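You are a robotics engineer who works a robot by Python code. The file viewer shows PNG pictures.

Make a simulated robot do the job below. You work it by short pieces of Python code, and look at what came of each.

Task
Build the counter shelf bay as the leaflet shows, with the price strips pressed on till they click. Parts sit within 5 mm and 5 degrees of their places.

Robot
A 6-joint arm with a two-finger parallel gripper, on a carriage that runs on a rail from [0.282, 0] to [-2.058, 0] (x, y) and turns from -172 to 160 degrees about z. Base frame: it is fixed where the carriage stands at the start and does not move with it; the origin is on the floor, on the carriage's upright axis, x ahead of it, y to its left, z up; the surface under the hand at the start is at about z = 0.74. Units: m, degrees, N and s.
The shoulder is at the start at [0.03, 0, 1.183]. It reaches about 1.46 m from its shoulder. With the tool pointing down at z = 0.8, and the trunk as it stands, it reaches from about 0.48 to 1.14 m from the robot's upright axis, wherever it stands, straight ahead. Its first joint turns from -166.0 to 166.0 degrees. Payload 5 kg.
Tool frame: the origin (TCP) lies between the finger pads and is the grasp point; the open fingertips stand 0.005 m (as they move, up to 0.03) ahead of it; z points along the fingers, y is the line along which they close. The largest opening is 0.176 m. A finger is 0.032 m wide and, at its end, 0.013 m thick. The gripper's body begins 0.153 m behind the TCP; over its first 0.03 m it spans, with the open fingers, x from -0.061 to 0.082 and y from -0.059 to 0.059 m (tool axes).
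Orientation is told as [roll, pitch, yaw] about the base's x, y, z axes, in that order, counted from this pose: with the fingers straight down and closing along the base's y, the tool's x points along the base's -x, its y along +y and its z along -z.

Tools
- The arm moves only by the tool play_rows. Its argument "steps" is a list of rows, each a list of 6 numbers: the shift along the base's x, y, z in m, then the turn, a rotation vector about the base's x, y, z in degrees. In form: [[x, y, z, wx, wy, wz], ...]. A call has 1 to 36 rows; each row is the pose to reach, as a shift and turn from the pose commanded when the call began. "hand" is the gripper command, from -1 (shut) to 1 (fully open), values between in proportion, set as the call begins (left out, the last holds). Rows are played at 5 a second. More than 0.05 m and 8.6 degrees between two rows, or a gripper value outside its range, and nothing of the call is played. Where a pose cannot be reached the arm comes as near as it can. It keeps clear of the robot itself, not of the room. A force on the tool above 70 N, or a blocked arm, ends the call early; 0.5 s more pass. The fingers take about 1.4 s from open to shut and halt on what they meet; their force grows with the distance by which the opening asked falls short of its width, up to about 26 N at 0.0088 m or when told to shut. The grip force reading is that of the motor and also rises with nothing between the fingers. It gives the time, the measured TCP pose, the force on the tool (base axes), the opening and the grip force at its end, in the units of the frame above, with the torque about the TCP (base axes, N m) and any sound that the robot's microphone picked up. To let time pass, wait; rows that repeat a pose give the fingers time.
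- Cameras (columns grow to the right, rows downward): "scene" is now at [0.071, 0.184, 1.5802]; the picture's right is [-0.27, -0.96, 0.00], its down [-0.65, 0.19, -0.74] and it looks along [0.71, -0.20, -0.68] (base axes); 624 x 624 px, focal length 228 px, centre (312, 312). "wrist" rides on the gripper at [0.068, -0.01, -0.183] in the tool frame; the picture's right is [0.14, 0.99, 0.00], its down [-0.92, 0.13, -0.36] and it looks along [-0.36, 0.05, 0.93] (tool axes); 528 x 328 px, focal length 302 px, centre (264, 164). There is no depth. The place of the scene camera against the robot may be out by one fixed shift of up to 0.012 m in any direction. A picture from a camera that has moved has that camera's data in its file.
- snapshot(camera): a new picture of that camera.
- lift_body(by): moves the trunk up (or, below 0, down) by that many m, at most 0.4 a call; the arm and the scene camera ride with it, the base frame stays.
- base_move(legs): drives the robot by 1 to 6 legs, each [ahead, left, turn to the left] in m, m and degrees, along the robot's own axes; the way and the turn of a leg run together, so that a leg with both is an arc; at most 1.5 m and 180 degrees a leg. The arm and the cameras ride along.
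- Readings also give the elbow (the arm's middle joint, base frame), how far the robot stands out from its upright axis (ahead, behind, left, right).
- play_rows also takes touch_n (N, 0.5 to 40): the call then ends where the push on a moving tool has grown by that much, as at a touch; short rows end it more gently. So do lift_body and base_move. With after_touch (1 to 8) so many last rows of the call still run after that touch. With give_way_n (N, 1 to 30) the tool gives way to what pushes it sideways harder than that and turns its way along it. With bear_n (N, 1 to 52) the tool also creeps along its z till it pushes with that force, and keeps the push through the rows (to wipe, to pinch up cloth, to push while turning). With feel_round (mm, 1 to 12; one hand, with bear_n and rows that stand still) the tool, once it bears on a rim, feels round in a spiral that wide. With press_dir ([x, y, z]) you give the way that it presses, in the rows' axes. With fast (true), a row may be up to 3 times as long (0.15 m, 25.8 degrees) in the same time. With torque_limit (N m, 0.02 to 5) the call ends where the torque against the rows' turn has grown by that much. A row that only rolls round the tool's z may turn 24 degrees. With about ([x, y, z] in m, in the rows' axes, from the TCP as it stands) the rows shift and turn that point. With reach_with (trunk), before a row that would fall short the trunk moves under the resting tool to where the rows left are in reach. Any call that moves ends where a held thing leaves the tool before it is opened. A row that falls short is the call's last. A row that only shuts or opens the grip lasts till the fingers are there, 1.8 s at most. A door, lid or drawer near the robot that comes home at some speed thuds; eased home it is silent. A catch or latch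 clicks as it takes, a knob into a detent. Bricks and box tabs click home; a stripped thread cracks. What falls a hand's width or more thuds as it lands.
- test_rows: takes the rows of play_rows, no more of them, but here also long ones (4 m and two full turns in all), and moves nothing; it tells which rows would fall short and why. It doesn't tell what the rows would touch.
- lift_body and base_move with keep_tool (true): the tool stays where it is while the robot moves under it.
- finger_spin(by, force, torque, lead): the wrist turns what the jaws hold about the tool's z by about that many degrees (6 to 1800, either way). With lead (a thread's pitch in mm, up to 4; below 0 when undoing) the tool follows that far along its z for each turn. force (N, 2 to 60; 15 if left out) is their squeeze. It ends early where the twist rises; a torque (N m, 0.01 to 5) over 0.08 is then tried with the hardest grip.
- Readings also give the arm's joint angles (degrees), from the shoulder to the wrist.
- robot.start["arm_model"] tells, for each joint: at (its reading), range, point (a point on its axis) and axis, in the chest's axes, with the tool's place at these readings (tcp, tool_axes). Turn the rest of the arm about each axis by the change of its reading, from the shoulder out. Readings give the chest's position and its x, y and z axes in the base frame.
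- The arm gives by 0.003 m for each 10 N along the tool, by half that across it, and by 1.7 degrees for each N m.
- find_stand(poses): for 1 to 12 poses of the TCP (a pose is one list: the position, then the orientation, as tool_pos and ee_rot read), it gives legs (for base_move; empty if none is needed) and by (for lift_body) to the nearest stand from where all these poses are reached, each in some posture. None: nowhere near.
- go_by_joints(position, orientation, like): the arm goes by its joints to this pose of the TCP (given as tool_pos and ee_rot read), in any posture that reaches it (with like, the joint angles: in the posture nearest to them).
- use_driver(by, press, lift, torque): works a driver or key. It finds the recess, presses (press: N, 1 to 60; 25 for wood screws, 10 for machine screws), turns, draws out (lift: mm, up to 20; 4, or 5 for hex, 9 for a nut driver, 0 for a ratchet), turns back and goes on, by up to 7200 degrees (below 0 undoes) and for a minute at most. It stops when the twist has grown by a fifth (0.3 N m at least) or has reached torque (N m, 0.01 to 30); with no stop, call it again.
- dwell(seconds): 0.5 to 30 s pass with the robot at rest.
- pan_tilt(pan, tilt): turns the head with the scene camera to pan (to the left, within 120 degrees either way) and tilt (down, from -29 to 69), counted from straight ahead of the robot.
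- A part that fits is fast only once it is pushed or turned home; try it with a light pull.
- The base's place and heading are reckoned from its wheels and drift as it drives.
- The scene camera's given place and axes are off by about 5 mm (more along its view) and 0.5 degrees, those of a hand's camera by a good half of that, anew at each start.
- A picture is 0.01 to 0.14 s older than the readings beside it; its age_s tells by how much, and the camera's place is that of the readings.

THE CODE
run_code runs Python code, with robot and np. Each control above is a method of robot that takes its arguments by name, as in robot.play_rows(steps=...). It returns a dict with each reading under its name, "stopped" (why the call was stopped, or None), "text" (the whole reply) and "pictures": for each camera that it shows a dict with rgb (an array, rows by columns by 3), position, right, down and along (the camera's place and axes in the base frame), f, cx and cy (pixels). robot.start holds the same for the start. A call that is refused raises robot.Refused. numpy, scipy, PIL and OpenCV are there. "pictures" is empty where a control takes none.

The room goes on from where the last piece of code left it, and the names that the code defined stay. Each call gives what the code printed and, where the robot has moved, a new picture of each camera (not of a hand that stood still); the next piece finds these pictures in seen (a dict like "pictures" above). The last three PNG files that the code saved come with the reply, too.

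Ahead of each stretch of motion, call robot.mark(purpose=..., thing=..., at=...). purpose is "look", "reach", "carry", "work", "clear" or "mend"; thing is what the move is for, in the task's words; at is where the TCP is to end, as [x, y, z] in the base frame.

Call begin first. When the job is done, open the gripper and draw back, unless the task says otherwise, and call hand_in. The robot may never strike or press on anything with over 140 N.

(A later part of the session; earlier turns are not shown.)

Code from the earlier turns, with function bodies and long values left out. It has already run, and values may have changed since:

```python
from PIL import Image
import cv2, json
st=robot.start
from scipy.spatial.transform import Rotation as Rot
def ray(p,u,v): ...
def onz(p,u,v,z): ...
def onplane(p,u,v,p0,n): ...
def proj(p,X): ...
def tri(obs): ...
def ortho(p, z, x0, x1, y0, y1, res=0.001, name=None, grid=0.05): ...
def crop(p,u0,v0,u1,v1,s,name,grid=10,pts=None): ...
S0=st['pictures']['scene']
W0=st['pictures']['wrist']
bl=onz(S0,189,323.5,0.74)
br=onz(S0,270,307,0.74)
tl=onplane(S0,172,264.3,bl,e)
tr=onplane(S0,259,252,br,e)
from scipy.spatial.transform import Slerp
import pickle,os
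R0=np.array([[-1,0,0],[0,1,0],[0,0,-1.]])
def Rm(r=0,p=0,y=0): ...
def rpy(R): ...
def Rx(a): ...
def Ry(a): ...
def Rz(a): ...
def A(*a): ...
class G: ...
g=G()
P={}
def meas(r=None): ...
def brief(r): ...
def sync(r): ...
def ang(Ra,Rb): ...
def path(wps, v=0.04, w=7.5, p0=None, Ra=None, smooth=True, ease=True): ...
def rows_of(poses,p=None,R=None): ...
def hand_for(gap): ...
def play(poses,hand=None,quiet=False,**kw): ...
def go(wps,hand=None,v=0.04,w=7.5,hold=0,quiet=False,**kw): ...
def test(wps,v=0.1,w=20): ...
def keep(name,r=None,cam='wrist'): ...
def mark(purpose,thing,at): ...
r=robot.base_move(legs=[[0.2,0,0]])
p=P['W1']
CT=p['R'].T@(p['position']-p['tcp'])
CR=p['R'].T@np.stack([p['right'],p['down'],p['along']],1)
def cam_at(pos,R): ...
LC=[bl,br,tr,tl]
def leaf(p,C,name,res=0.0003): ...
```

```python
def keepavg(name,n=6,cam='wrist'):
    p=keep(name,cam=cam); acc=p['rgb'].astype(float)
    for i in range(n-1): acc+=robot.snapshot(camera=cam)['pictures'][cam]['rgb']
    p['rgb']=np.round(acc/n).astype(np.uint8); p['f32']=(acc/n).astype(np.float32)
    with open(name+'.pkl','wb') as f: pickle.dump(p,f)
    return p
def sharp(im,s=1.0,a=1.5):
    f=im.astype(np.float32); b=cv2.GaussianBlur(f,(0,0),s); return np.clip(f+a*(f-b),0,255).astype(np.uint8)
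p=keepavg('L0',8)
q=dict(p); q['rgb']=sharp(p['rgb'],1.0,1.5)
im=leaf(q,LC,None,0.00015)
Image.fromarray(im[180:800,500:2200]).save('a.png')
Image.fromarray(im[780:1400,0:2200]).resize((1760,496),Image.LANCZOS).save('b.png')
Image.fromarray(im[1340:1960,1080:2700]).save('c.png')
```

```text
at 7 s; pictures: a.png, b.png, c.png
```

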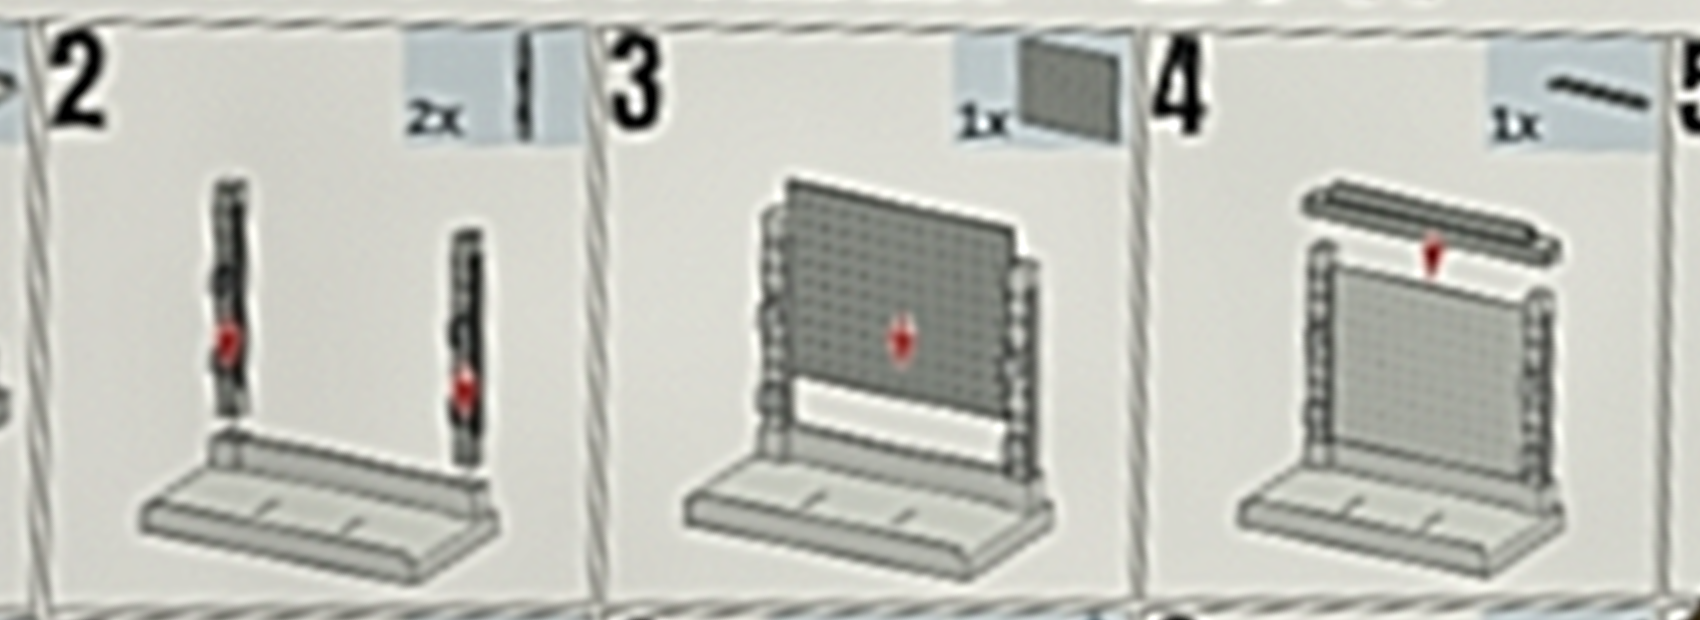

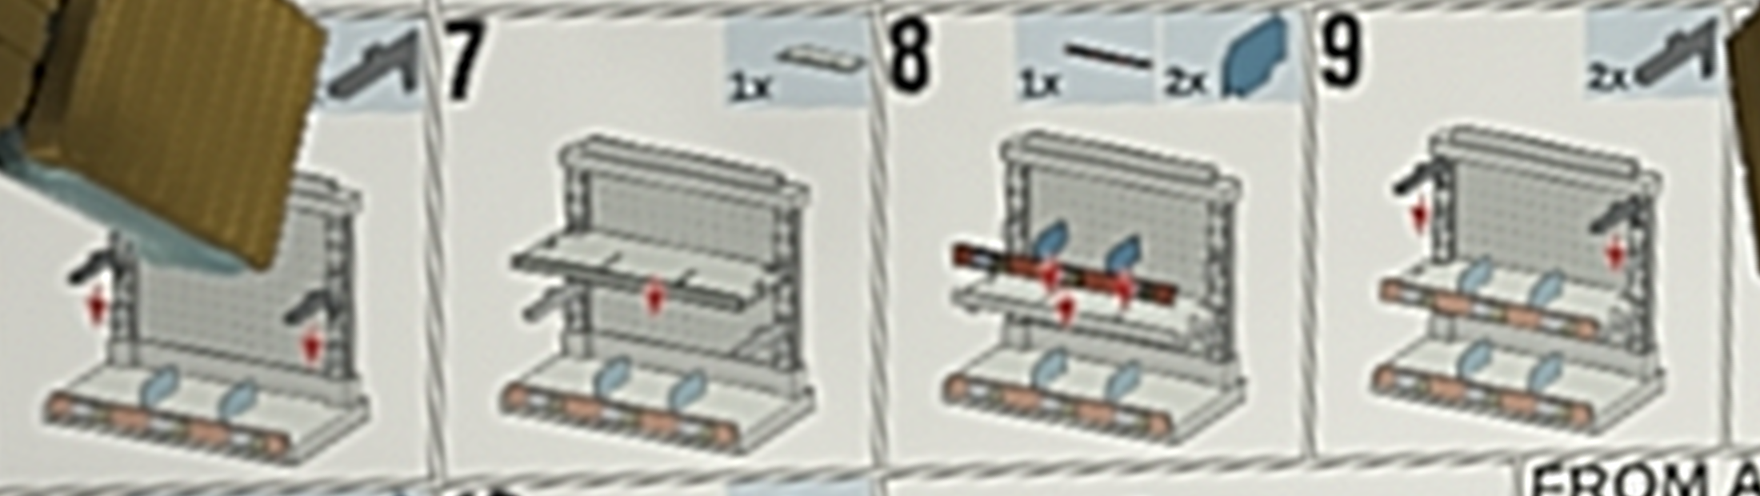

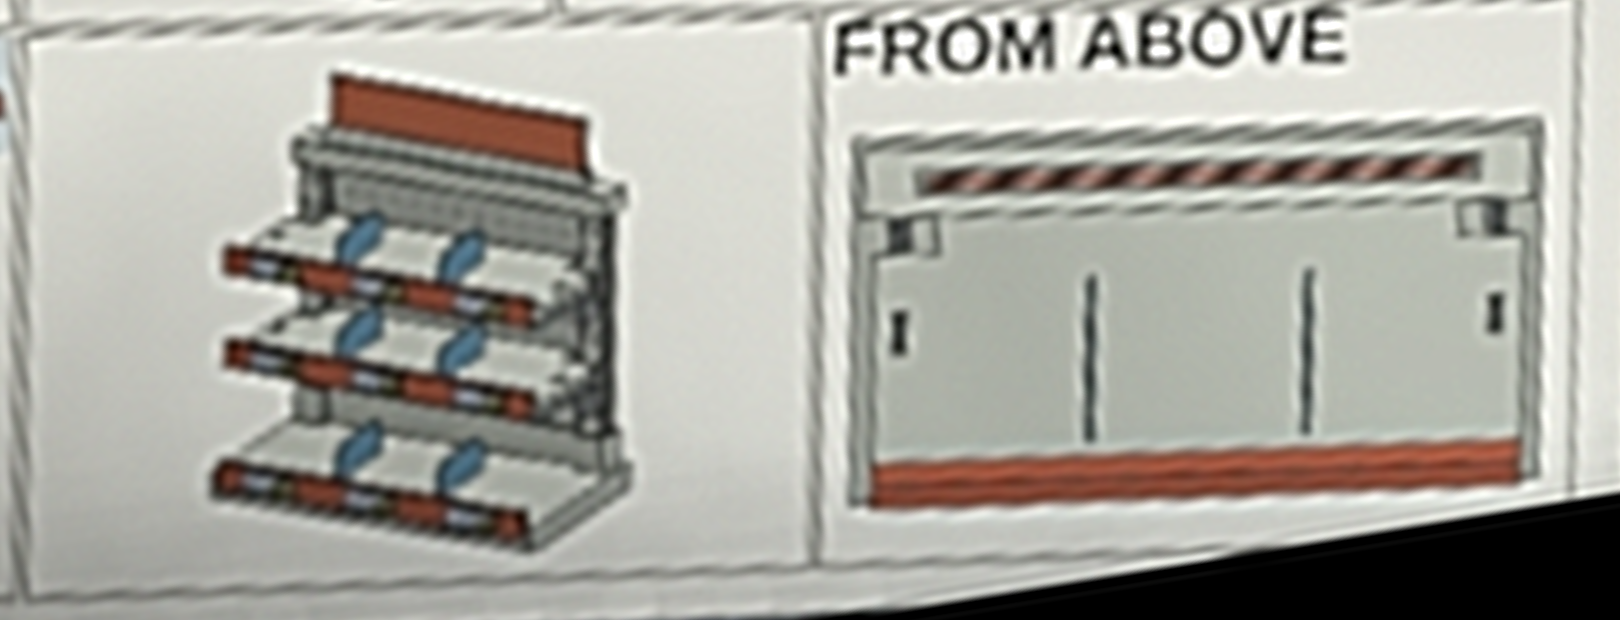

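```python
from scipy.optimize import least_squares
AM=st['arm_model'];JI=[0,1,3,4,5,6]
def fk(q,chest=None,full=False):
    chest=np.array(g.last['chest position']) if chest is None else chest
    Rt=np.eye(3);t=np.zeros(3);pts=[]
    for i in JI:
        pt=np.array(AM['point'][i]);ax=np.array(AM['axis'][i]);ax=ax/np.linalg.norm(ax)
        pts.append(chest+Rt@pt+t)
        Ri=Rot.from_rotvec(ax*np.radians(q[i]-AM['at'][i])).as_matrix()
        t=t+Rt@(pt-Ri@pt);Rt=Rt@Ri
    p=chest+Rt@np.array(AM['tcp'])+t;R=Rt@np.array(AM['tool_axes']).T
    return (p,R,pts) if full else (p,R)
def ik(p,R,q0,chest=None):
    def f(x):
        q=np.zeros(7);q[JI]=x;pp,RR=fk(q,chest)
        return np.r_[(pp-p)*100,np.degrees(Rot.from_matrix(RR@R.T).as_rotvec())*0.3,(x-np.array(q0)[JI])*1e-4]
    s=least_squares(f,np.array(q0,float)[JI],method='lm');q=np.zeros(7);q[JI]=s.x
    return q,np.linalg.norm(s.fun[:6])
RNG=np.array(AM['range'])
def jpath(poses,q0=None,show=1,chest=None):
    q=np.array(g.last['joint angles'] if q0 is None else q0,float);out=[]
    for i,(p,R) in enumerate(poses):
        q1,e=ik(p,R,q,chest);bad=(q1<RNG[:,0]-1e-6)|(q1>RNG[:,1]+1e-6)
        if show and (i%show==0 or i==len(poses)-1 or bad.any()): print(i,np.round(p,3),np.round(rpy(R),0),np.round(q1[JI],0),'d%.0f'%np.abs(q1-q).max(),'ERR%.2f'%e if e>0.05 else '','LIM' if bad.any() else '')
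        q=q1;out.append(q)
    return out
p,R=fk(g.last['joint angles']);print(p,rpy(R),meas()[0],g.last['ee_rot'])
for pit in (45,30,0): print(pit,ik(A(0.82,-0.305,0.755),Rm(0,pit,0),[20,30,0,110,0,40,-20]))
for y in (0.11,-0.23):
  for pit in (-45,-60,-90): print(y,pit,ik(A(1.03,y,0.98),Rm(0,pit,0),[20,30,0,110,0,-40,-20]))
```

```text
[1.0289 0.3696 0.9411] [ -0.3306 -34.7324  -0.1123] [1.03   0.3711 0.9415] [-0.3, -34.8, -0.1]
45 (array([ 20.1646,  68.0085,   0.    ,  83.9891, -14.873 ,  71.7761,  -9.8066]), np.float64(2.9577294979409416e-06))
30 (array([ 21.8347,  60.9998,   0.    ,  95.9727, -13.6502,  52.0113, -10.6333]), np.float64(1.563463829147228e-06))
0 (array([ 27.1857,  52.3244,   0.    , 118.1672,   0.0082,   9.5057, -27.1909]), np.float64(2.496734227721742e-06))
0.11 -45 (array([-11.1911,  38.0592,   0.    , 130.1701,  14.388 , -33.517 ,  -4.1031]), np.float64(1.0946867102899e-06))
0.11 -60 (array([-12.3145,  44.1936,   0.    , 136.5365,  12.2247, -60.7153,   0.1878]), np.float64(2.3744196995013064e-06))
0.11 -90 (array([ -13.4503,   63.0484,    0.    ,  136.9831,   14.2851, -109.4609,    4.8599]), np.float64(4.289369937555939e-06))
-0.23 -45 (array([ 22.0015,  39.1386,   0.    , 125.969 , -30.3807, -31.59  ,  10.5962]), np.float64(5.220312187475453e-06))
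-0.23 -60 (array([ 24.0276,  44.654 ,   0.    , 132.043 , -24.866 , -56.9969,   1.6095]), np.float64(2.2885877996868403e-06))
-0.23 -90 (array([  26.0297,   62.1712,    0.    ,  132.4655,  -26.7808, -103.1288,   -6.5289]), np.float64(3.4728592694721436e-06))
at 7 s; pictures: none, as the robot has not moved
```

```python
q=dict(P['W0']);q['rgb']=sharp(q['rgb'],1,1.0)
crop(q,100,40,240,250,6,'a.png',10)
q=dict(P['W1']);q['rgb']=sharp(q['rgb'],1,1.0)
crop(q,105,0,260,215,6,'b.png',10)
```

```text
at 7 s; pictures: a.png, b.png
```

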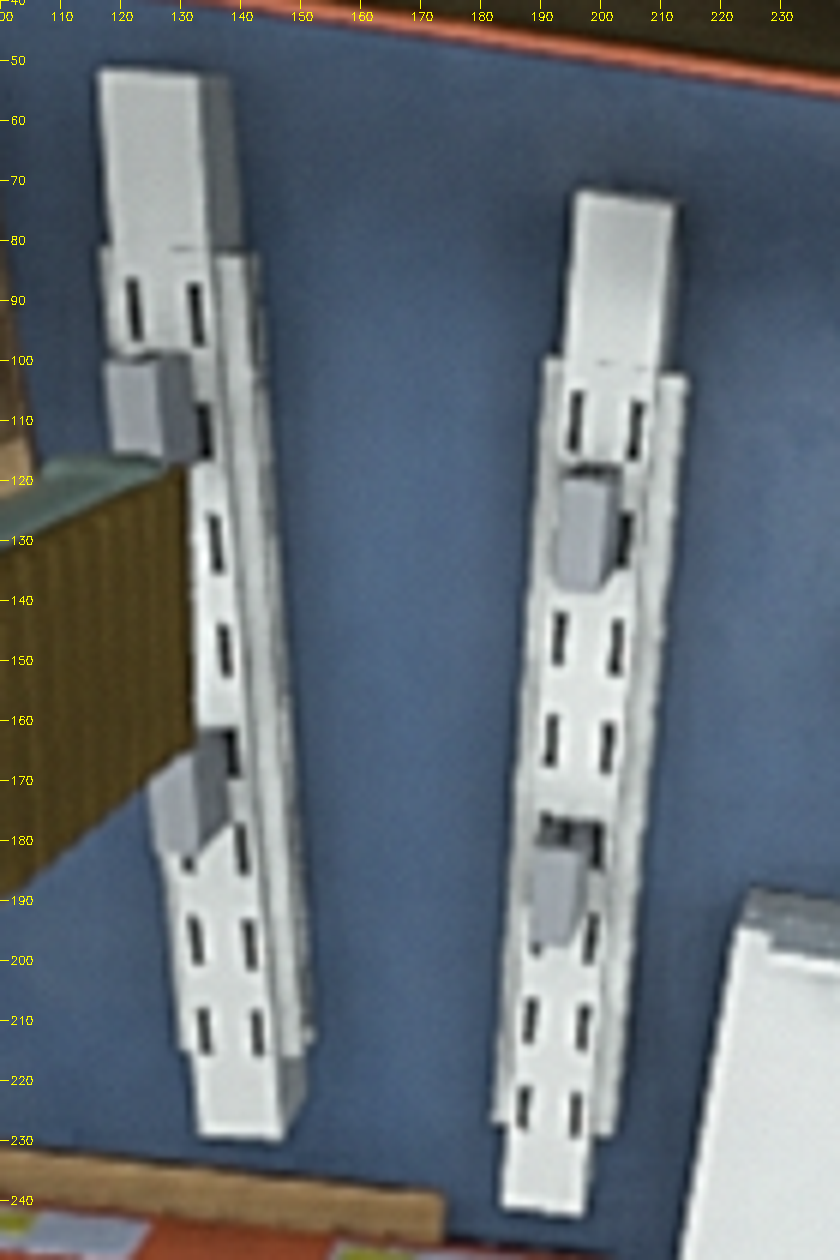

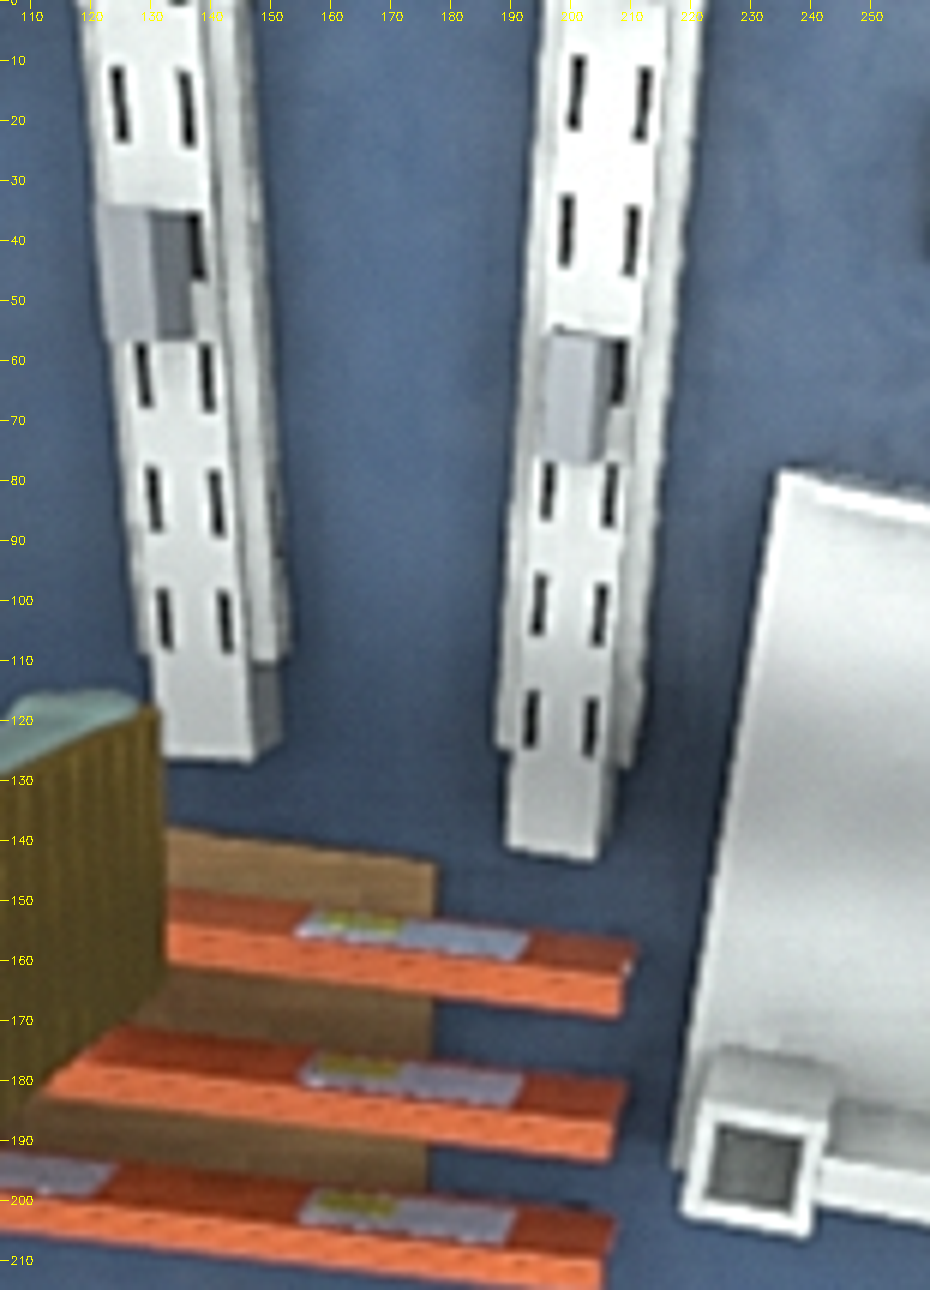

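```python
P['W0']=dict(W0);P['W0']['tcp'],P['W0']['R']=meas(st)
for k in ['W0','W1','W2','L0']:
    p=P[k];ct=p['R'].T@(p['position']-p['tcp']);cr=p['R'].T@np.stack([p['right'],p['down'],p['along']],1)
    print(k,ct,np.degrees(Rot.from_matrix(cr@CR.T).as_rotvec()))
print(robot.snapshot(camera='wrist').keys())
for i in range(3):
    s=robot.snapshot(camera='wrist'); print({a:b for a,b in s['pictures']['wrist'].items() if a!='rgb'})
crop(P['W2'],15,0,145,130,8,'a.png',10)
crop(P['W2'],205,0,375,175,6,'b.png',10)
crop(P['W0'],200,180,430,328,6,'c.png',10)
```

```text
W0 [ 0.0692 -0.0103 -0.1836] [ 0.0973 -0.0183  0.0803]
W1 [ 0.0688 -0.0092 -0.1848] [-0. -0. -0.]
W2 [ 0.0706 -0.0095 -0.1853] [ 0.0246  0.0236 -0.0171]
L0 [ 0.0691 -0.0107 -0.184 ] [ 0.1525 -0.0257  0.1045]
dict_keys(['stopped', 'text', 'taken', 'pictures'])
{'position': array([0.8682, 0.3616, 1.0532]), 'right': array([-0.1059,  0.9909, -0.084 ]), 'down': array([0.552 , 0.1289, 0.8237]), 'along': array([ 0.827 ,  0.0409, -0.5606]), 'f': 301.9, 'cx': 264.0, 'cy': 164.0, 'age_s': 0.022}
{'position': array([0.8682, 0.3616, 1.0532]), 'right': array([-0.1059,  0.9909, -0.084 ]), 'down': array([0.552 , 0.1289, 0.8237]), 'along': array([ 0.827 ,  0.0409, -0.5606]), 'f': 301.9, 'cx': 264.0, 'cy': 164.0, 'age_s': 0.022}
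{'position': array([0.8682, 0.3616, 1.0532]), 'right': array([-0.1059,  0.9909, -0.084 ]), 'down': array([0.552 , 0.1289, 0.8237]), 'along': array([ 0.827 ,  0.0409, -0.5606]), 'f': 301.9, 'cx': 264.0, 'cy': 164.0, 'age_s': 0.022}
at 7 s; pictures: a.png, b.png, c.png
```

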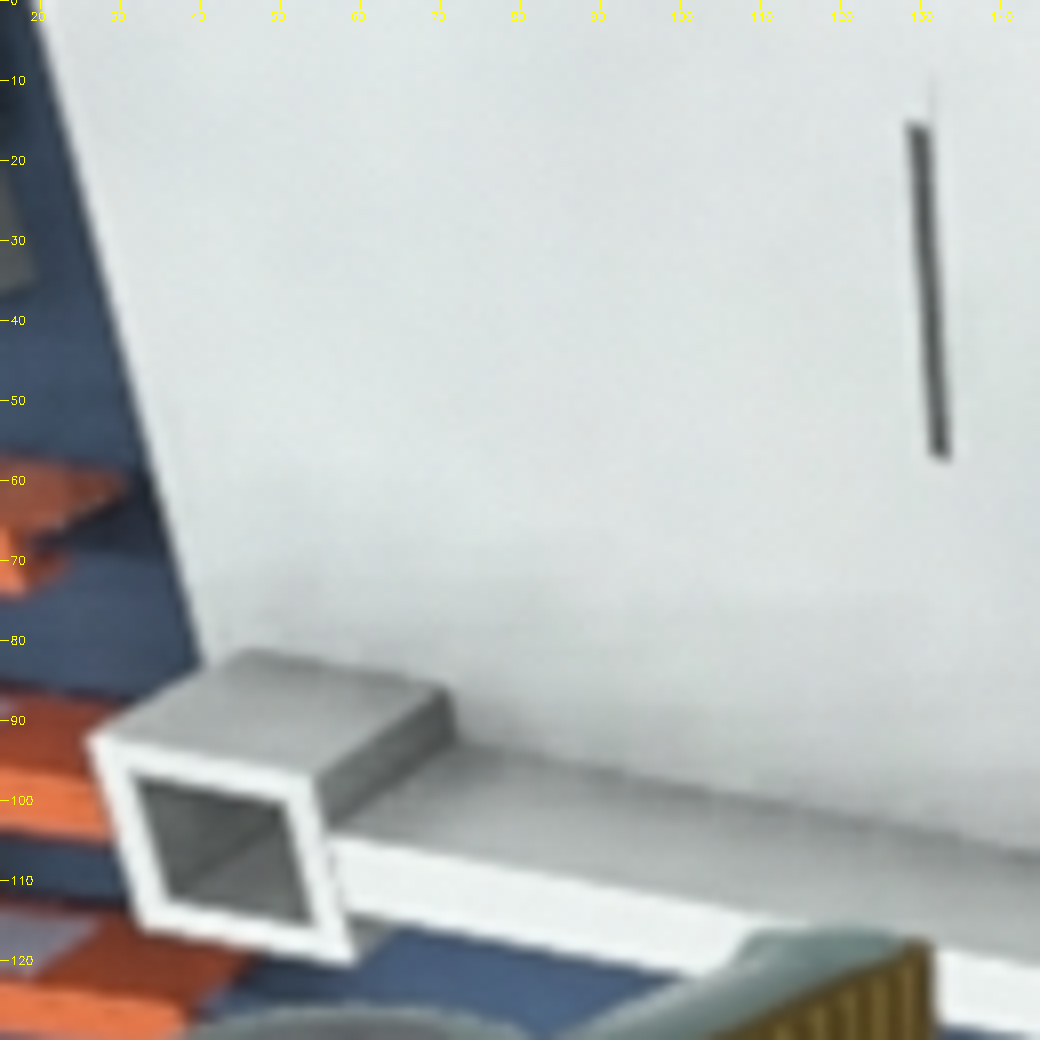

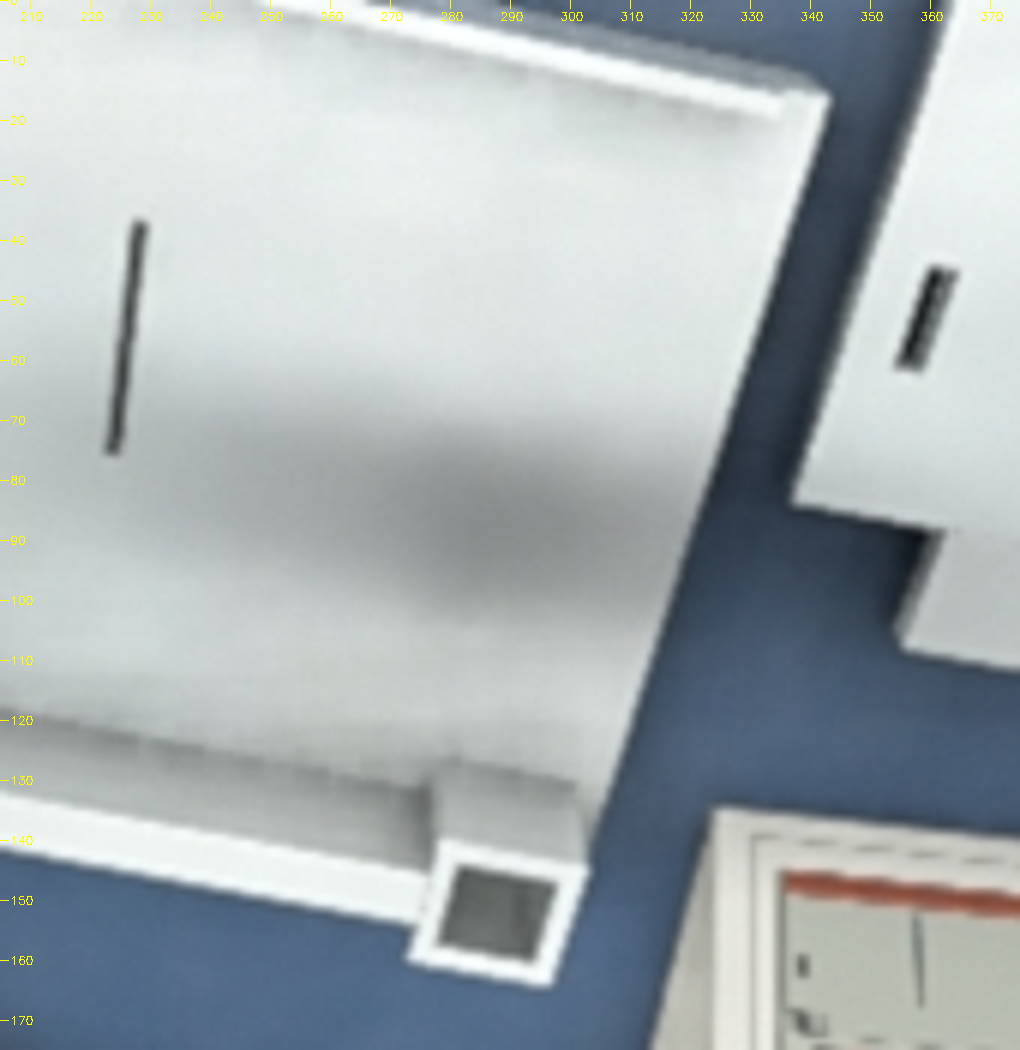

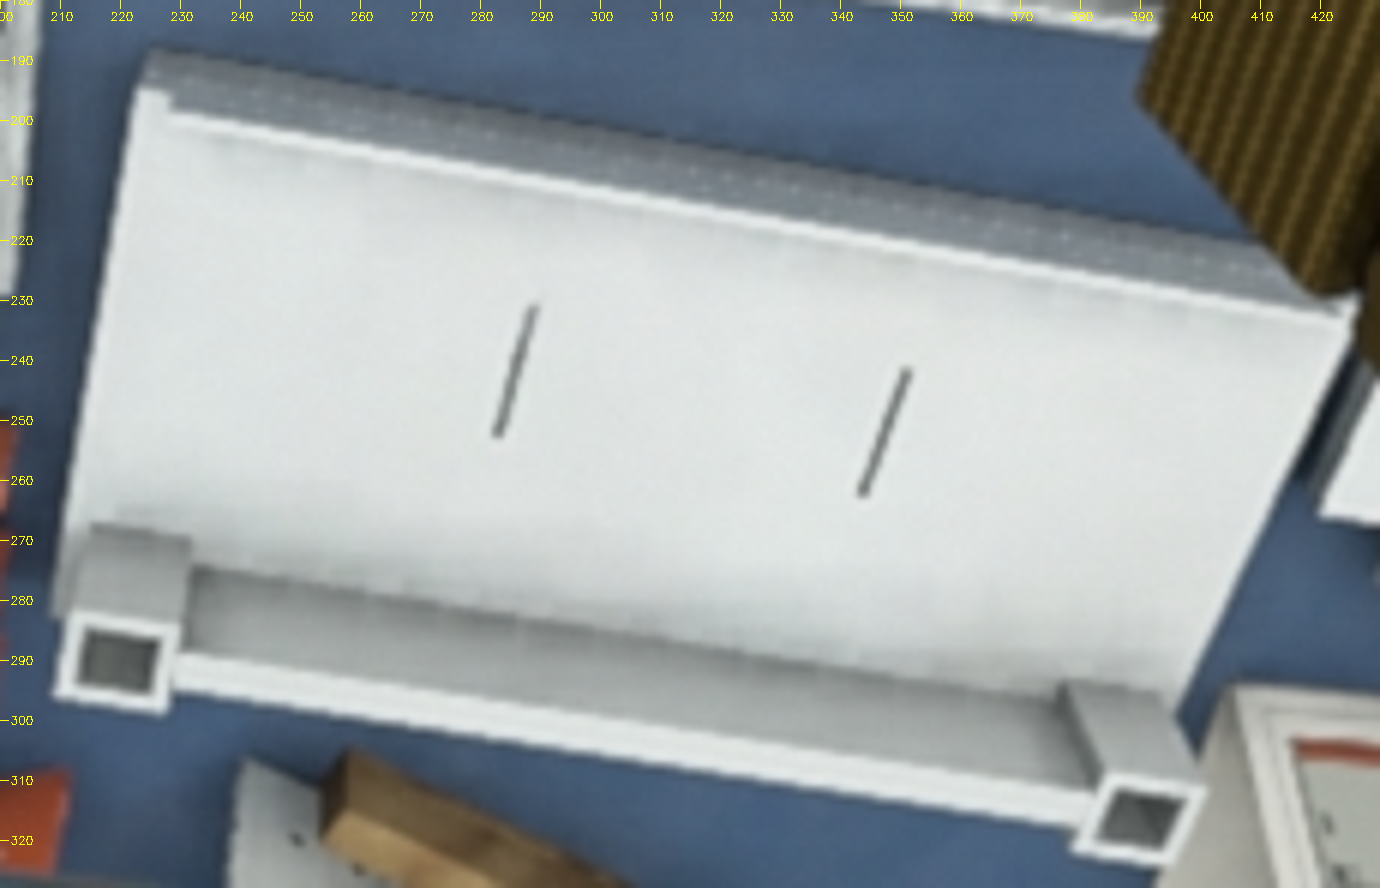

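```python
W0,W1,W2=P['W0'],P['W1'],P['W2']
def T(label,*o):
    X,e=tri([(P[o[i]],o[i+1],o[i+2]) for i in range(0,len(o),3)]); print(label,X,[list(map(float,a)) for a in e]); return X
T('Rin0','W0',214.2,284.8,'W1',223.5,187,'W2',31.3,97)
T('Rin1','W0',226.3,286.5,'W1',238.8,189,'W2',51,100.5)
T('Rin2','W0',224.5,296,'W1',236.5,201.8,'W2',54.3,115.8)
T('Rin3','W0',212.3,294.2,'W1',222,199.7,'W2',35.8,113)
T('Rout0','W0',211.7,282,'W2',26,92)
T('Rout2','W0',227.8,299,'W2',59.7,120.7)
T('Rbot0','W0',215.3,267,'W2',45.7,81)
T('Lin0','W0',386.2,310.7,'W2',281,144)
T('Lin2','W0',394,321.3,'W2',294.3,160.3)
T('sR0','W0',288.8,230.8,'W1',310,126,'W2',129.6,15.3)
T('sR1','W0',282.8,253,'W1',302.7,155.3,'W2',132.5,57.7)
T('sL0','W0',351.3,241.2,'W1',381,140.3,'W2',228.4,36.8)
T('sL1','W0',343.6,263,'W1',371.7,168.3,'W2',223.6,76)
T('deckFR','W0',223,194.5,'W1',235,78.5)
T('deckFL','W1',469,126,'W2',343.3,16)
T('deckBR','W0',208.7,283,'W1',217,194.7)
T('upA far0','W0',183.5,241.8,'W1',189.5,141.8)
T('upA far1','W0',197.5,242.8,'W1',204.3,143.3)
T('upA pock','W0',189.3,197,'W1',195.7,77)
T('upA pock','W0',196.5,197.7,'W1',204,77.5)
T('upA rib','W0',202,229.3,'W1',209.7,127.5)
T('upB far1','W0',146.5,230,'W1',147,127)
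for u,v in [(196,71.8),(211.5,73.5),(116.3,51.7),(133,52)]: print(onz(W0,u,v,0.764))
```

```text
Rin0 [ 1.0147 -0.2499  0.8084] [[-0.3, 0.3], [0.2, -0.4], [0.3, 0.1]]
Rin1 [ 1.0163 -0.2265  0.807 ] [[0.4, 0.2], [-0.4, -0.0], [0.0, -0.2]]
Rin2 [ 1.0388 -0.2278  0.8078] [[0.3, 0.3], [-0.4, -0.4], [0.2, 0.0]]
Rin3 [ 1.0377 -0.251   0.8084] [[-0.0, 0.5], [-0.2, -0.4], [0.4, -0.1]]
Rout0 [ 1.008  -0.2545  0.8088] [[-0.1, 0.1], [0.1, -0.2]]
Rout2 [ 1.0444 -0.2217  0.8085] [[-0.1, 0.2], [0.1, -0.3]]
Rbot0 [ 1.0082 -0.2541  0.7689] [[-0.1, 0.3], [0.2, -0.4]]
Lin0 [1.0345 0.0806 0.8055] [[-0.2, 0.4], [0.4, -0.5]]
Lin2 [1.0597 0.1041 0.8044] [[-0.2, 0.3], [0.3, -0.4]]
sR0 [ 0.9071 -0.1262  0.7689] [[0.2, 0.3], [-0.3, -0.5], [0.2, 0.3]]
sR1 [ 0.958  -0.1289  0.7686] [[0.3, 0.5], [-0.5, -0.4], [0.3, -0.1]]
sL0 [ 0.9149 -0.006   0.7669] [[0.2, 0.4], [-0.4, -0.6], [0.3, 0.2]]
sL1 [ 0.9648 -0.009   0.7686] [[0.3, 0.5], [-0.6, -0.5], [0.3, -0.0]]
deckFR [ 0.8516 -0.2533  0.7638] [[0.2, 0.0], [-0.2, -0.0]]
deckFL [0.8718 0.1266 0.77  ] [[0.1, -0.3], [-0.2, 0.5]]
deckBR [ 1.0551 -0.2642  0.762 ] [[0.1, 0.0], [-0.1, -0.0]]
upA far0 [ 0.964  -0.3185  0.7603] [[0.4, 0.0], [-0.5, -0.0]]
upA far1 [ 0.9635 -0.2931  0.7592] [[-0.1, 0.0], [0.1, 0.0]]
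upA pock [ 0.8557 -0.3092  0.7804] [[-0.1, 0.0], [0.1, 0.0]]
upA pock [ 0.8546 -0.2967  0.7818] [[-0.1, 0.0], [0.2, 0.0]]
upA rib [ 0.9373 -0.2875  0.7516] [[0.0, 0.0], [-0.0, 0.0]]
upB far1 [ 0.9491 -0.3893  0.7578] [[0.3, -0.0], [-0.3, -0.0]]
[ 0.6498 -0.3129  0.764 ]
[ 0.649  -0.2894  0.764 ]
[ 0.6375 -0.4317  0.764 ]
[ 0.6345 -0.4072  0.764 ]
at 7 s; pictures: none, as the robot has not moved
```

```python
src=r'''
import numpy as np,cv2
from scipy.spatial.transform import Rotation as Rot
from scipy.optimize import least_squares
from scipy.ndimage import map_coordinates
from PIL import Image
V={}      # all parameters (m, deg)
PARTS={}  # name -> (boxfun, posefun)
for k in ['cx','cy','cz','crx','cry','crz']: V['cam.'+k]=0.; V['scam.'+k]=0.
def rv(a): return Rot.from_rotvec(np.radians(a)).as_matrix()
def camof(p,name,V):
    M=np.stack([p['right'],p['down'],p['along']],1); U,_,Wt=np.linalg.svd(M); M=U@Wt
    o=np.array(p['position'],float); c='cam.' if p['f']>280 else 'scam.'
    o=o+M@np.array([V[c+'cx'],V[c+'cy'],V[c+'cz']]); M=M@rv([V[c+'crx'],V[c+'cry'],V[c+'crz']])
    o=o+np.array([V.get(name+'.d'+k,0.) for k in 'xyz'])
    d=[V.get(name+'.dr'+k,0.) for k in 'xyz']
    if any(d): M=rv(d)@M
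    return dict(position=o,right=M[:,0],down=M[:,1],along=M[:,2],f=p['f'],cx=p['cx'],cy=p['cy'],rgb=p.get('rgb'),M=M)
def pose6(V,n):
    return np.array([V.get(n+'.'+k,0.) for k in 'xyz']),Rot.from_euler('xyz',[V.get(n+'.r'+k,0.) for k in 'xyz'],degrees=True).as_matrix()
def setpose(n,t,R):
    for k,a in zip('xyz',t): V[n+'.'+k]=float(a)
    for k,a in zip('xyz',Rot.from_matrix(R).as_euler('xyz',degrees=True)): V[n+'.r'+k]=float(a)
class D:
    def __init__(s,V,n): s.V=V;s.n=n
    def __getattr__(s,k): return s.V[s.n+'.'+k]
def partpose(V,n,pic=None):
    f=PARTS[n][1]
    return pose6(V,n) if f is None else f(V,pic)
def pj(c,X):
    Y=(X-c['position'])@c['M']
    return np.stack([c['cx']+c['f']*Y[...,0]/Y[...,2],c['cy']+c['f']*Y[...,1]/Y[...,2]],-1),Y[...,2]
def cast(c,uv,geo):
    d=np.c_[(uv[:,0]-c['cx'])/c['f'],(uv[:,1]-c['cy'])/c['f'],np.ones(len(uv))]@c['M'].T
    best=np.full(len(uv),9.);key=np.zeros((len(uv),4))-1
    for pi,(t,R,B) in enumerate(geo):
        o=(c['position']-t)@R;dd=d@R;dd[np.abs(dd)<1e-12]=1e-12
        for b in B:
            lo=b[[0,2,4]];hi=b[[1,3,5]]
            t0=(lo-o)/dd;t1=(hi-o)/dd;tn=np.minimum(t0,t1);tf=np.maximum(t0,t1).min(1)
            ax=tn.argmax(1);tn=tn.max(1);m=(tn<tf)&(tn>0)&(tn<best)
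            if m.any():
                best[m]=tn[m];a=ax[m];key[m]=np.c_[np.full(m.sum(),pi),np.full(m.sum(),b[6]),a,np.round((o[a]+dd[m,a]*tn[m])*2000)]
    return best,key
EDG=[(a,i,j) for a in range(3) for i in (0,1) for j in (0,1)]
def boxes(V,n):
    B=np.array(PARTS[n][0](V),float)
    for k in (0,2,4): B[:,k:k+2]=np.sort(B[:,k:k+2],1)
    return B
def lp(B,bi,F):
    b=B[bi];return b[:,[0,2,4]]*(1-F)+b[:,[1,3,5]]*F
def fingermask(im):
    f=cv2.GaussianBlur(im.astype(np.float32),(0,0),1);r,g_,b=f[...,0],f[...,1],f[...,2]
    m=((r>1.7*b)&(g_>0.68*r)&(g_<0.95*r)&(r<170))|((g_>r*1.17)&(g_>b*0.96)&(g_>40))
    m=cv2.morphologyEx(m.astype(np.uint8),cv2.MORPH_OPEN,np.ones((3,3),np.uint8))
    return cv2.dilate(m,np.ones((9,9),np.uint8))>0
def samples(p,name,parts,rng,step=3,minc=5,measure=True,clear=2.0,occ=()):
    c=camof(p,name,V);allp=list(parts)+list(occ);geo=[(*partpose(V,n,name),boxes(V,n)) for n in allp]
    H,W=p['rgb'].shape[:2];out=[]
    img=(p['f32'] if 'f32' in p else p['rgb']).astype(np.float32)
    if 'fm' not in p: p['fm']=fingermask(p['rgb']) if p['f']>280 else np.zeros((H,W),bool)
    for n,(t,R,B) in zip(parts,geo):
        BI=[];F=[];AX=[]
        for bi,b in enumerate(B):
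            if b[6]<0: continue
            for a,i,j in EDG:
                f0=np.zeros(3);o=[k for k in range(3) if k!=a];f0[o]=[i,j];f1=f0.copy();f1[a]=1
                uv,z=pj(c,lp(B,[bi,bi],np.array([f0,f1]))@R.T+t)
                if z.min()<0.02: L=600
                else: L=np.linalg.norm(uv[1]-uv[0])
                if L<3: continue
                m=int(min(300,max(1,(L-3)/step)))
                for s in (0.5+(np.arange(m)-(m-1)/2)*min(1/m,step/L) if L<900 else (np.arange(m)+.5)/m):
                    BI.append(bi);F.append(f0+(f1-f0)*s);AX.append(a)
        if not BI: continue
        BI=np.array(BI);F=np.array(F);AX=np.array(AX)
        X=lp(B,BI,F)@R.T+t;uv,z=pj(c,X);uv2,_=pj(c,X+R.T[AX]*1e-4)
        tn=uv2-uv;tn/=np.linalg.norm(tn,axis=1,keepdims=True)+1e-12;nr=np.c_[-tn[:,1],tn[:,0]]
        ok=(z>0.03)&(uv[:,0]>3)&(uv[:,0]<W-3)&(uv[:,1]>3)&(uv[:,1]<H-3)
        BI,F,uv,z,nr,tn=[a[ok] for a in (BI,F,uv,z,nr,tn)]
        if not len(BI): continue
        za,ka=cast(c,uv+nr*0.03,geo);zb,kb=cast(c,uv-nr*0.03,geo)
        ok=(ka!=kb).any(1)&(np.abs(np.minimum(za,zb)-z)<0.0006)
        if measure:
            _,ka2=cast(c,uv+nr*clear,geo);_,kb2=cast(c,uv-nr*clear,geo)
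            ok&=(ka==ka2).all(1)&(kb==kb2).all(1)&~p['fm'][uv[:,1].astype(int),uv[:,0].astype(int)]
            ok&=~((ka[:,0]==kb[:,0])&(ka[:,1]==kb[:,1])&(ka[:,2]==kb[:,2]))
            ok&=(ka[:,1]>-2)&(kb[:,1]>-2)
        BI,F,uv,nr,tn=[a[ok] for a in (BI,F,uv,nr,tn)]
        if not len(BI): continue
        _,u=np.unique(np.round(uv*2),axis=0,return_index=True);BI,F,uv,nr,tn=[a[u] for a in (BI,F,uv,nr,tn)]
        if not measure: out.append((n,BI,F,uv,nr,None));continue
        s=np.arange(-rng-1,rng+1.01,0.25);prof=0
        for w in(-1,0,1):
            Q=uv[:,None]+nr[:,None]*s[None,:,None]+tn[:,None]*w*0.8-0.5
            prof=prof+np.stack([map_coordinates(img[...,k],[Q[...,1],Q[...,0]],order=3,mode='nearest') for k in range(3)],-1)/3
        gr=np.linalg.norm(prof[:,4:]-prof[:,:-4],axis=2)/1.732;s=s[2:-2]
        pk=(gr[:,1:-1]>=gr[:,2:])&(gr[:,1:-1]>gr[:,:-2])
        sc=np.where(pk,gr[:,1:-1]*np.exp(-0.5*(s[1:-1]/(rng*0.7))**2),0);k=sc.argmax(1)+1;ii=np.arange(len(k))
        g0,g1,g2=gr[ii,k-1],gr[ii,k],gr[ii,k+1];off=s[k]+0.25*0.5*(g0-g2)/np.minimum(g0-2*g1+g2,-1e-6)
        ok=(sc.max(1)>0)&(g1>minc)
        if ok.any(): out.append((n,BI[ok],F[ok],(uv+nr*off[:,None])[ok],nr[ok],np.minimum(g1[ok]/25,1)))
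    return out
def fit(P,views,free,rngs=(4,2.5,1.5),sig=0.35,prior=None,show=True,extra=None,occ={},**kw):
    # views: {picture:[parts]} ; free: {param:sigma}
    ks=list(free);mean={k:V.get(k,0.) for k in ks};mean.update(prior or {})
    for k in ks: V.setdefault(k,0.)
    sg=np.array([free[k] for k in ks]);mu=np.array([mean[k] for k in ks])
    for rng in rngs:
        S={nm:samples(P[nm],nm,ps,rng,occ=occ.get(nm,()),**kw) for nm,ps in views.items()}
        def res(x,split=False):
            W=dict(V);W.update(zip(ks,mu+x*sg));o=[];BB={};lab=[]
            for nm,ss in S.items():
                c=camof(P[nm],nm,W)
                for n,BI,F,uv,nr,w in ss:
                    if n not in BB: BB[n]=boxes(W,n)
                    t,R=partpose(W,n,nm);e=((pj(c,lp(BB[n],BI,F)@R.T+t)[0]-uv)*nr).sum(1)
                    if split: o.append(e);lab.append((nm,n));continue
                    f=max(0.25,rng*0.2);o.append(np.sign(e)*f*np.sqrt(np.log1p((e/f)**2))*w/sig)
            if split: return o,lab
            return np.concatenate(o+[x]+([np.array(extra(W))] if extra else []))
        x0=(np.array([V[k] for k in ks])-mu)/sg
        def jac(x):
            r0=res(x);J=np.empty((len(r0),len(x)))
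            for i in range(len(x)):
                h=(1e-4 if '.r' in ks[i] or '.cr' in ks[i] or '.dr' in ks[i] else 1e-6)/sg[i];y=x.copy();y[i]+=h;J[:,i]=(res(y)-r0)/h
            return J
        s=least_squares(res,x0,jac,method='lm',max_nfev=12,xtol=1e-5,ftol=1e-5);V.update(zip(ks,map(float,mu+s.x*sg)))
    if show:
        o,lab=res(s.x,True);print('  '.join('%s/%s n%d m%.2f'%(*l,len(e),np.median(np.abs(e))) for e,l in zip(o,lab)))
        sd=np.sqrt(np.diag(np.linalg.inv(s.jac.T@s.jac)))*sg
        isang=lambda k:'.r' in k and k.split('.')[1] in('rx','ry','rz') or '.cr' in k or '.dr' in k
        print('  '.join(('%s=%.2f(%.2f)'%(k,V[k],e) if isang(k) else '%s=%.1f(%.1f)'%(k,V[k]*1e3,e*1e3)) for k,e in zip(ks,sd) if show==2 or '.d' not in k or k.split('.')[0] not in P))
def overlay(P,nm,parts,name=None,s=3,box=None,occ=(),sh=0.7):
    p=P[nm];H,W=p['rgb'].shape[:2];S=samples(p,nm,parts,0,step=1.5,measure=False,occ=occ)
    if box is None:
        a=np.concatenate([x[3] for x in S]);box=[max(0,int(a[:,0].min()-12)),max(0,int(a[:,1].min()-12)),min(W,int(a[:,0].max()+12)),min(H,int(a[:,1].max()+12))]
    u0,v0,u1,v1=box
    if s is None: s=max(1,int(min(1500/(u1-u0),1000/(v1-v0),12)))
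    f=p['rgb'].astype(np.float32);f=np.clip(f+sh*(f-cv2.GaussianBlur(f,(0,0),1)),0,255).astype(np.uint8)
    im=np.array(Image.fromarray(f[v0:v1,u0:u1]).resize((int((u1-u0)*s),int((v1-v0)*s)),Image.BICUBIC))
    for x in S:
        for u,v in x[3]: cv2.circle(im,(int(round((u-u0)*s-.5)),int(round((v-v0)*s-.5))),1,(255,0,255),-1)
    gr=20 if s<5 else 10
    for u in range(-(-u0//gr)*gr,u1,gr): cv2.line(im,(int((u-u0)*s),0),(int((u-u0)*s),8),(255,255,0),1);cv2.putText(im,str(u),(int((u-u0)*s)-10,20),0,0.38,(255,255,0),1)
    for v in range(-(-v0//gr)*gr,v1,gr): cv2.line(im,(0,int((v-v0)*s)),(8,int((v-v0)*s)),(255,255,0),1);cv2.putText(im,str(v),(10,int((v-v0)*s)+4),0,0.38,(255,255,0),1)
    if name: Image.fromarray(im).save(name)
    return im
def fr(n,ks,s): return {n+'.'+k:s for k in ks.split()}
def setv(n,**kw):
    for k,a in kw.items(): V[n+'.'+k]=float(a)
'''
open('fitlib.py','w').write(src); exec(src)
def base_boxes(V):
    d=D(V,'B');o=[(-d.xf,d.xb,-d.w,d.w,0,d.hd,0),(-d.xf+d.lo,-d.xf+d.lo+d.lt,-d.lw,d.lw,d.hd,d.hd+d.lh,0),(-d.wt,d.wt,-d.sy+d.so,d.sy-d.so,d.hd,d.hw,0)]
    for s in(-1,1):
        c=s*d.sy
        o+=[(-d.so,-d.si,c-d.so,c+d.so,d.hd,d.hs,0),(d.si,d.so,c-d.so,c+d.so,d.hd,d.hs,0),(-d.si,d.si,c-d.so,c-d.si,d.hd,d.hs,0),(-d.si,d.si,c+d.si,c+d.so,d.hd,d.hs,0),(-d.si+1e-5,d.si-1e-5,c-d.si+1e-5,c+d.si-1e-5,d.hd,d.hs-1e-5,1)]
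        o+=[(d.q0,d.q1,s*d.qy-d.qw,s*d.qy+d.qw,d.hd,d.hd+1e-5,1)]
    return o
setv('B',xf=.176,xb=.027,w=.19,hd=.028,lo=0,lt=.005,lw=.18,lh=.01,wt=.007,sy=.165,so=.018,si=.0125,hs=.068,hw=.066,q0=-.127,q1=-.076,qy=.06,qw=.002)
setv('base',x=1.037,y=-.073,z=.74,rz=-3.3); PARTS['base']=(base_boxes,None)
def up_boxes(V):
    d=D(V,'U') # local: z along the upright from its foot, -x = front
    o=[(-d.h,d.h,-d.h,d.h,0,d.L,0)]
    for s in(-1,1): o+=[(s*d.g,s*d.g2,-d.rw,d.rw,d.r0,d.r1,0)]
    for z in(d.p0,d.p1): o+=[(-d.h-d.pd,-d.h,-d.pw,d.pw,z-d.pl,z,2)]
    for i in range(10):
        for s in(-1,1): o+=[(-d.h-1e-4,-d.h,s*d.my-d.mw,s*d.my+d.mw,d.m0+i*d.mp,d.m0+i*d.mp+d.ml,1)]
    return o
setv('U',h=.012,L=.312,g=.003,g2=.006,rw=.018,r0=.042,r1=.288,p0=.098,p1=.205,pl=.028,pd=.02,pw=.0065,my=.007,mw=.0015,m0=.05,mp=.025,ml=.014)
def lying(n):
    def f(V,pic): return A(V[n+'.x'],V[n+'.y'],V['base.z']+V['U.h']),Rz(V[n+'.rz'])@Ry(90)
    return f
setv('uA',x=.650,y=-.3015,rz=-0.8);setv('uB',x=.636,y=-.421,rz=3.5)
PARTS['uA']=(up_boxes,lying('uA'));PARTS['uB']=(up_boxes,lying('uB'))
overlay(P,'W0',['base','uA','uB'],'a.png',4)
overlay(P,'W1',['base','uA','uB'],'b.png',4)
```

```text
at 7 s; pictures: a.png, b.png
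```

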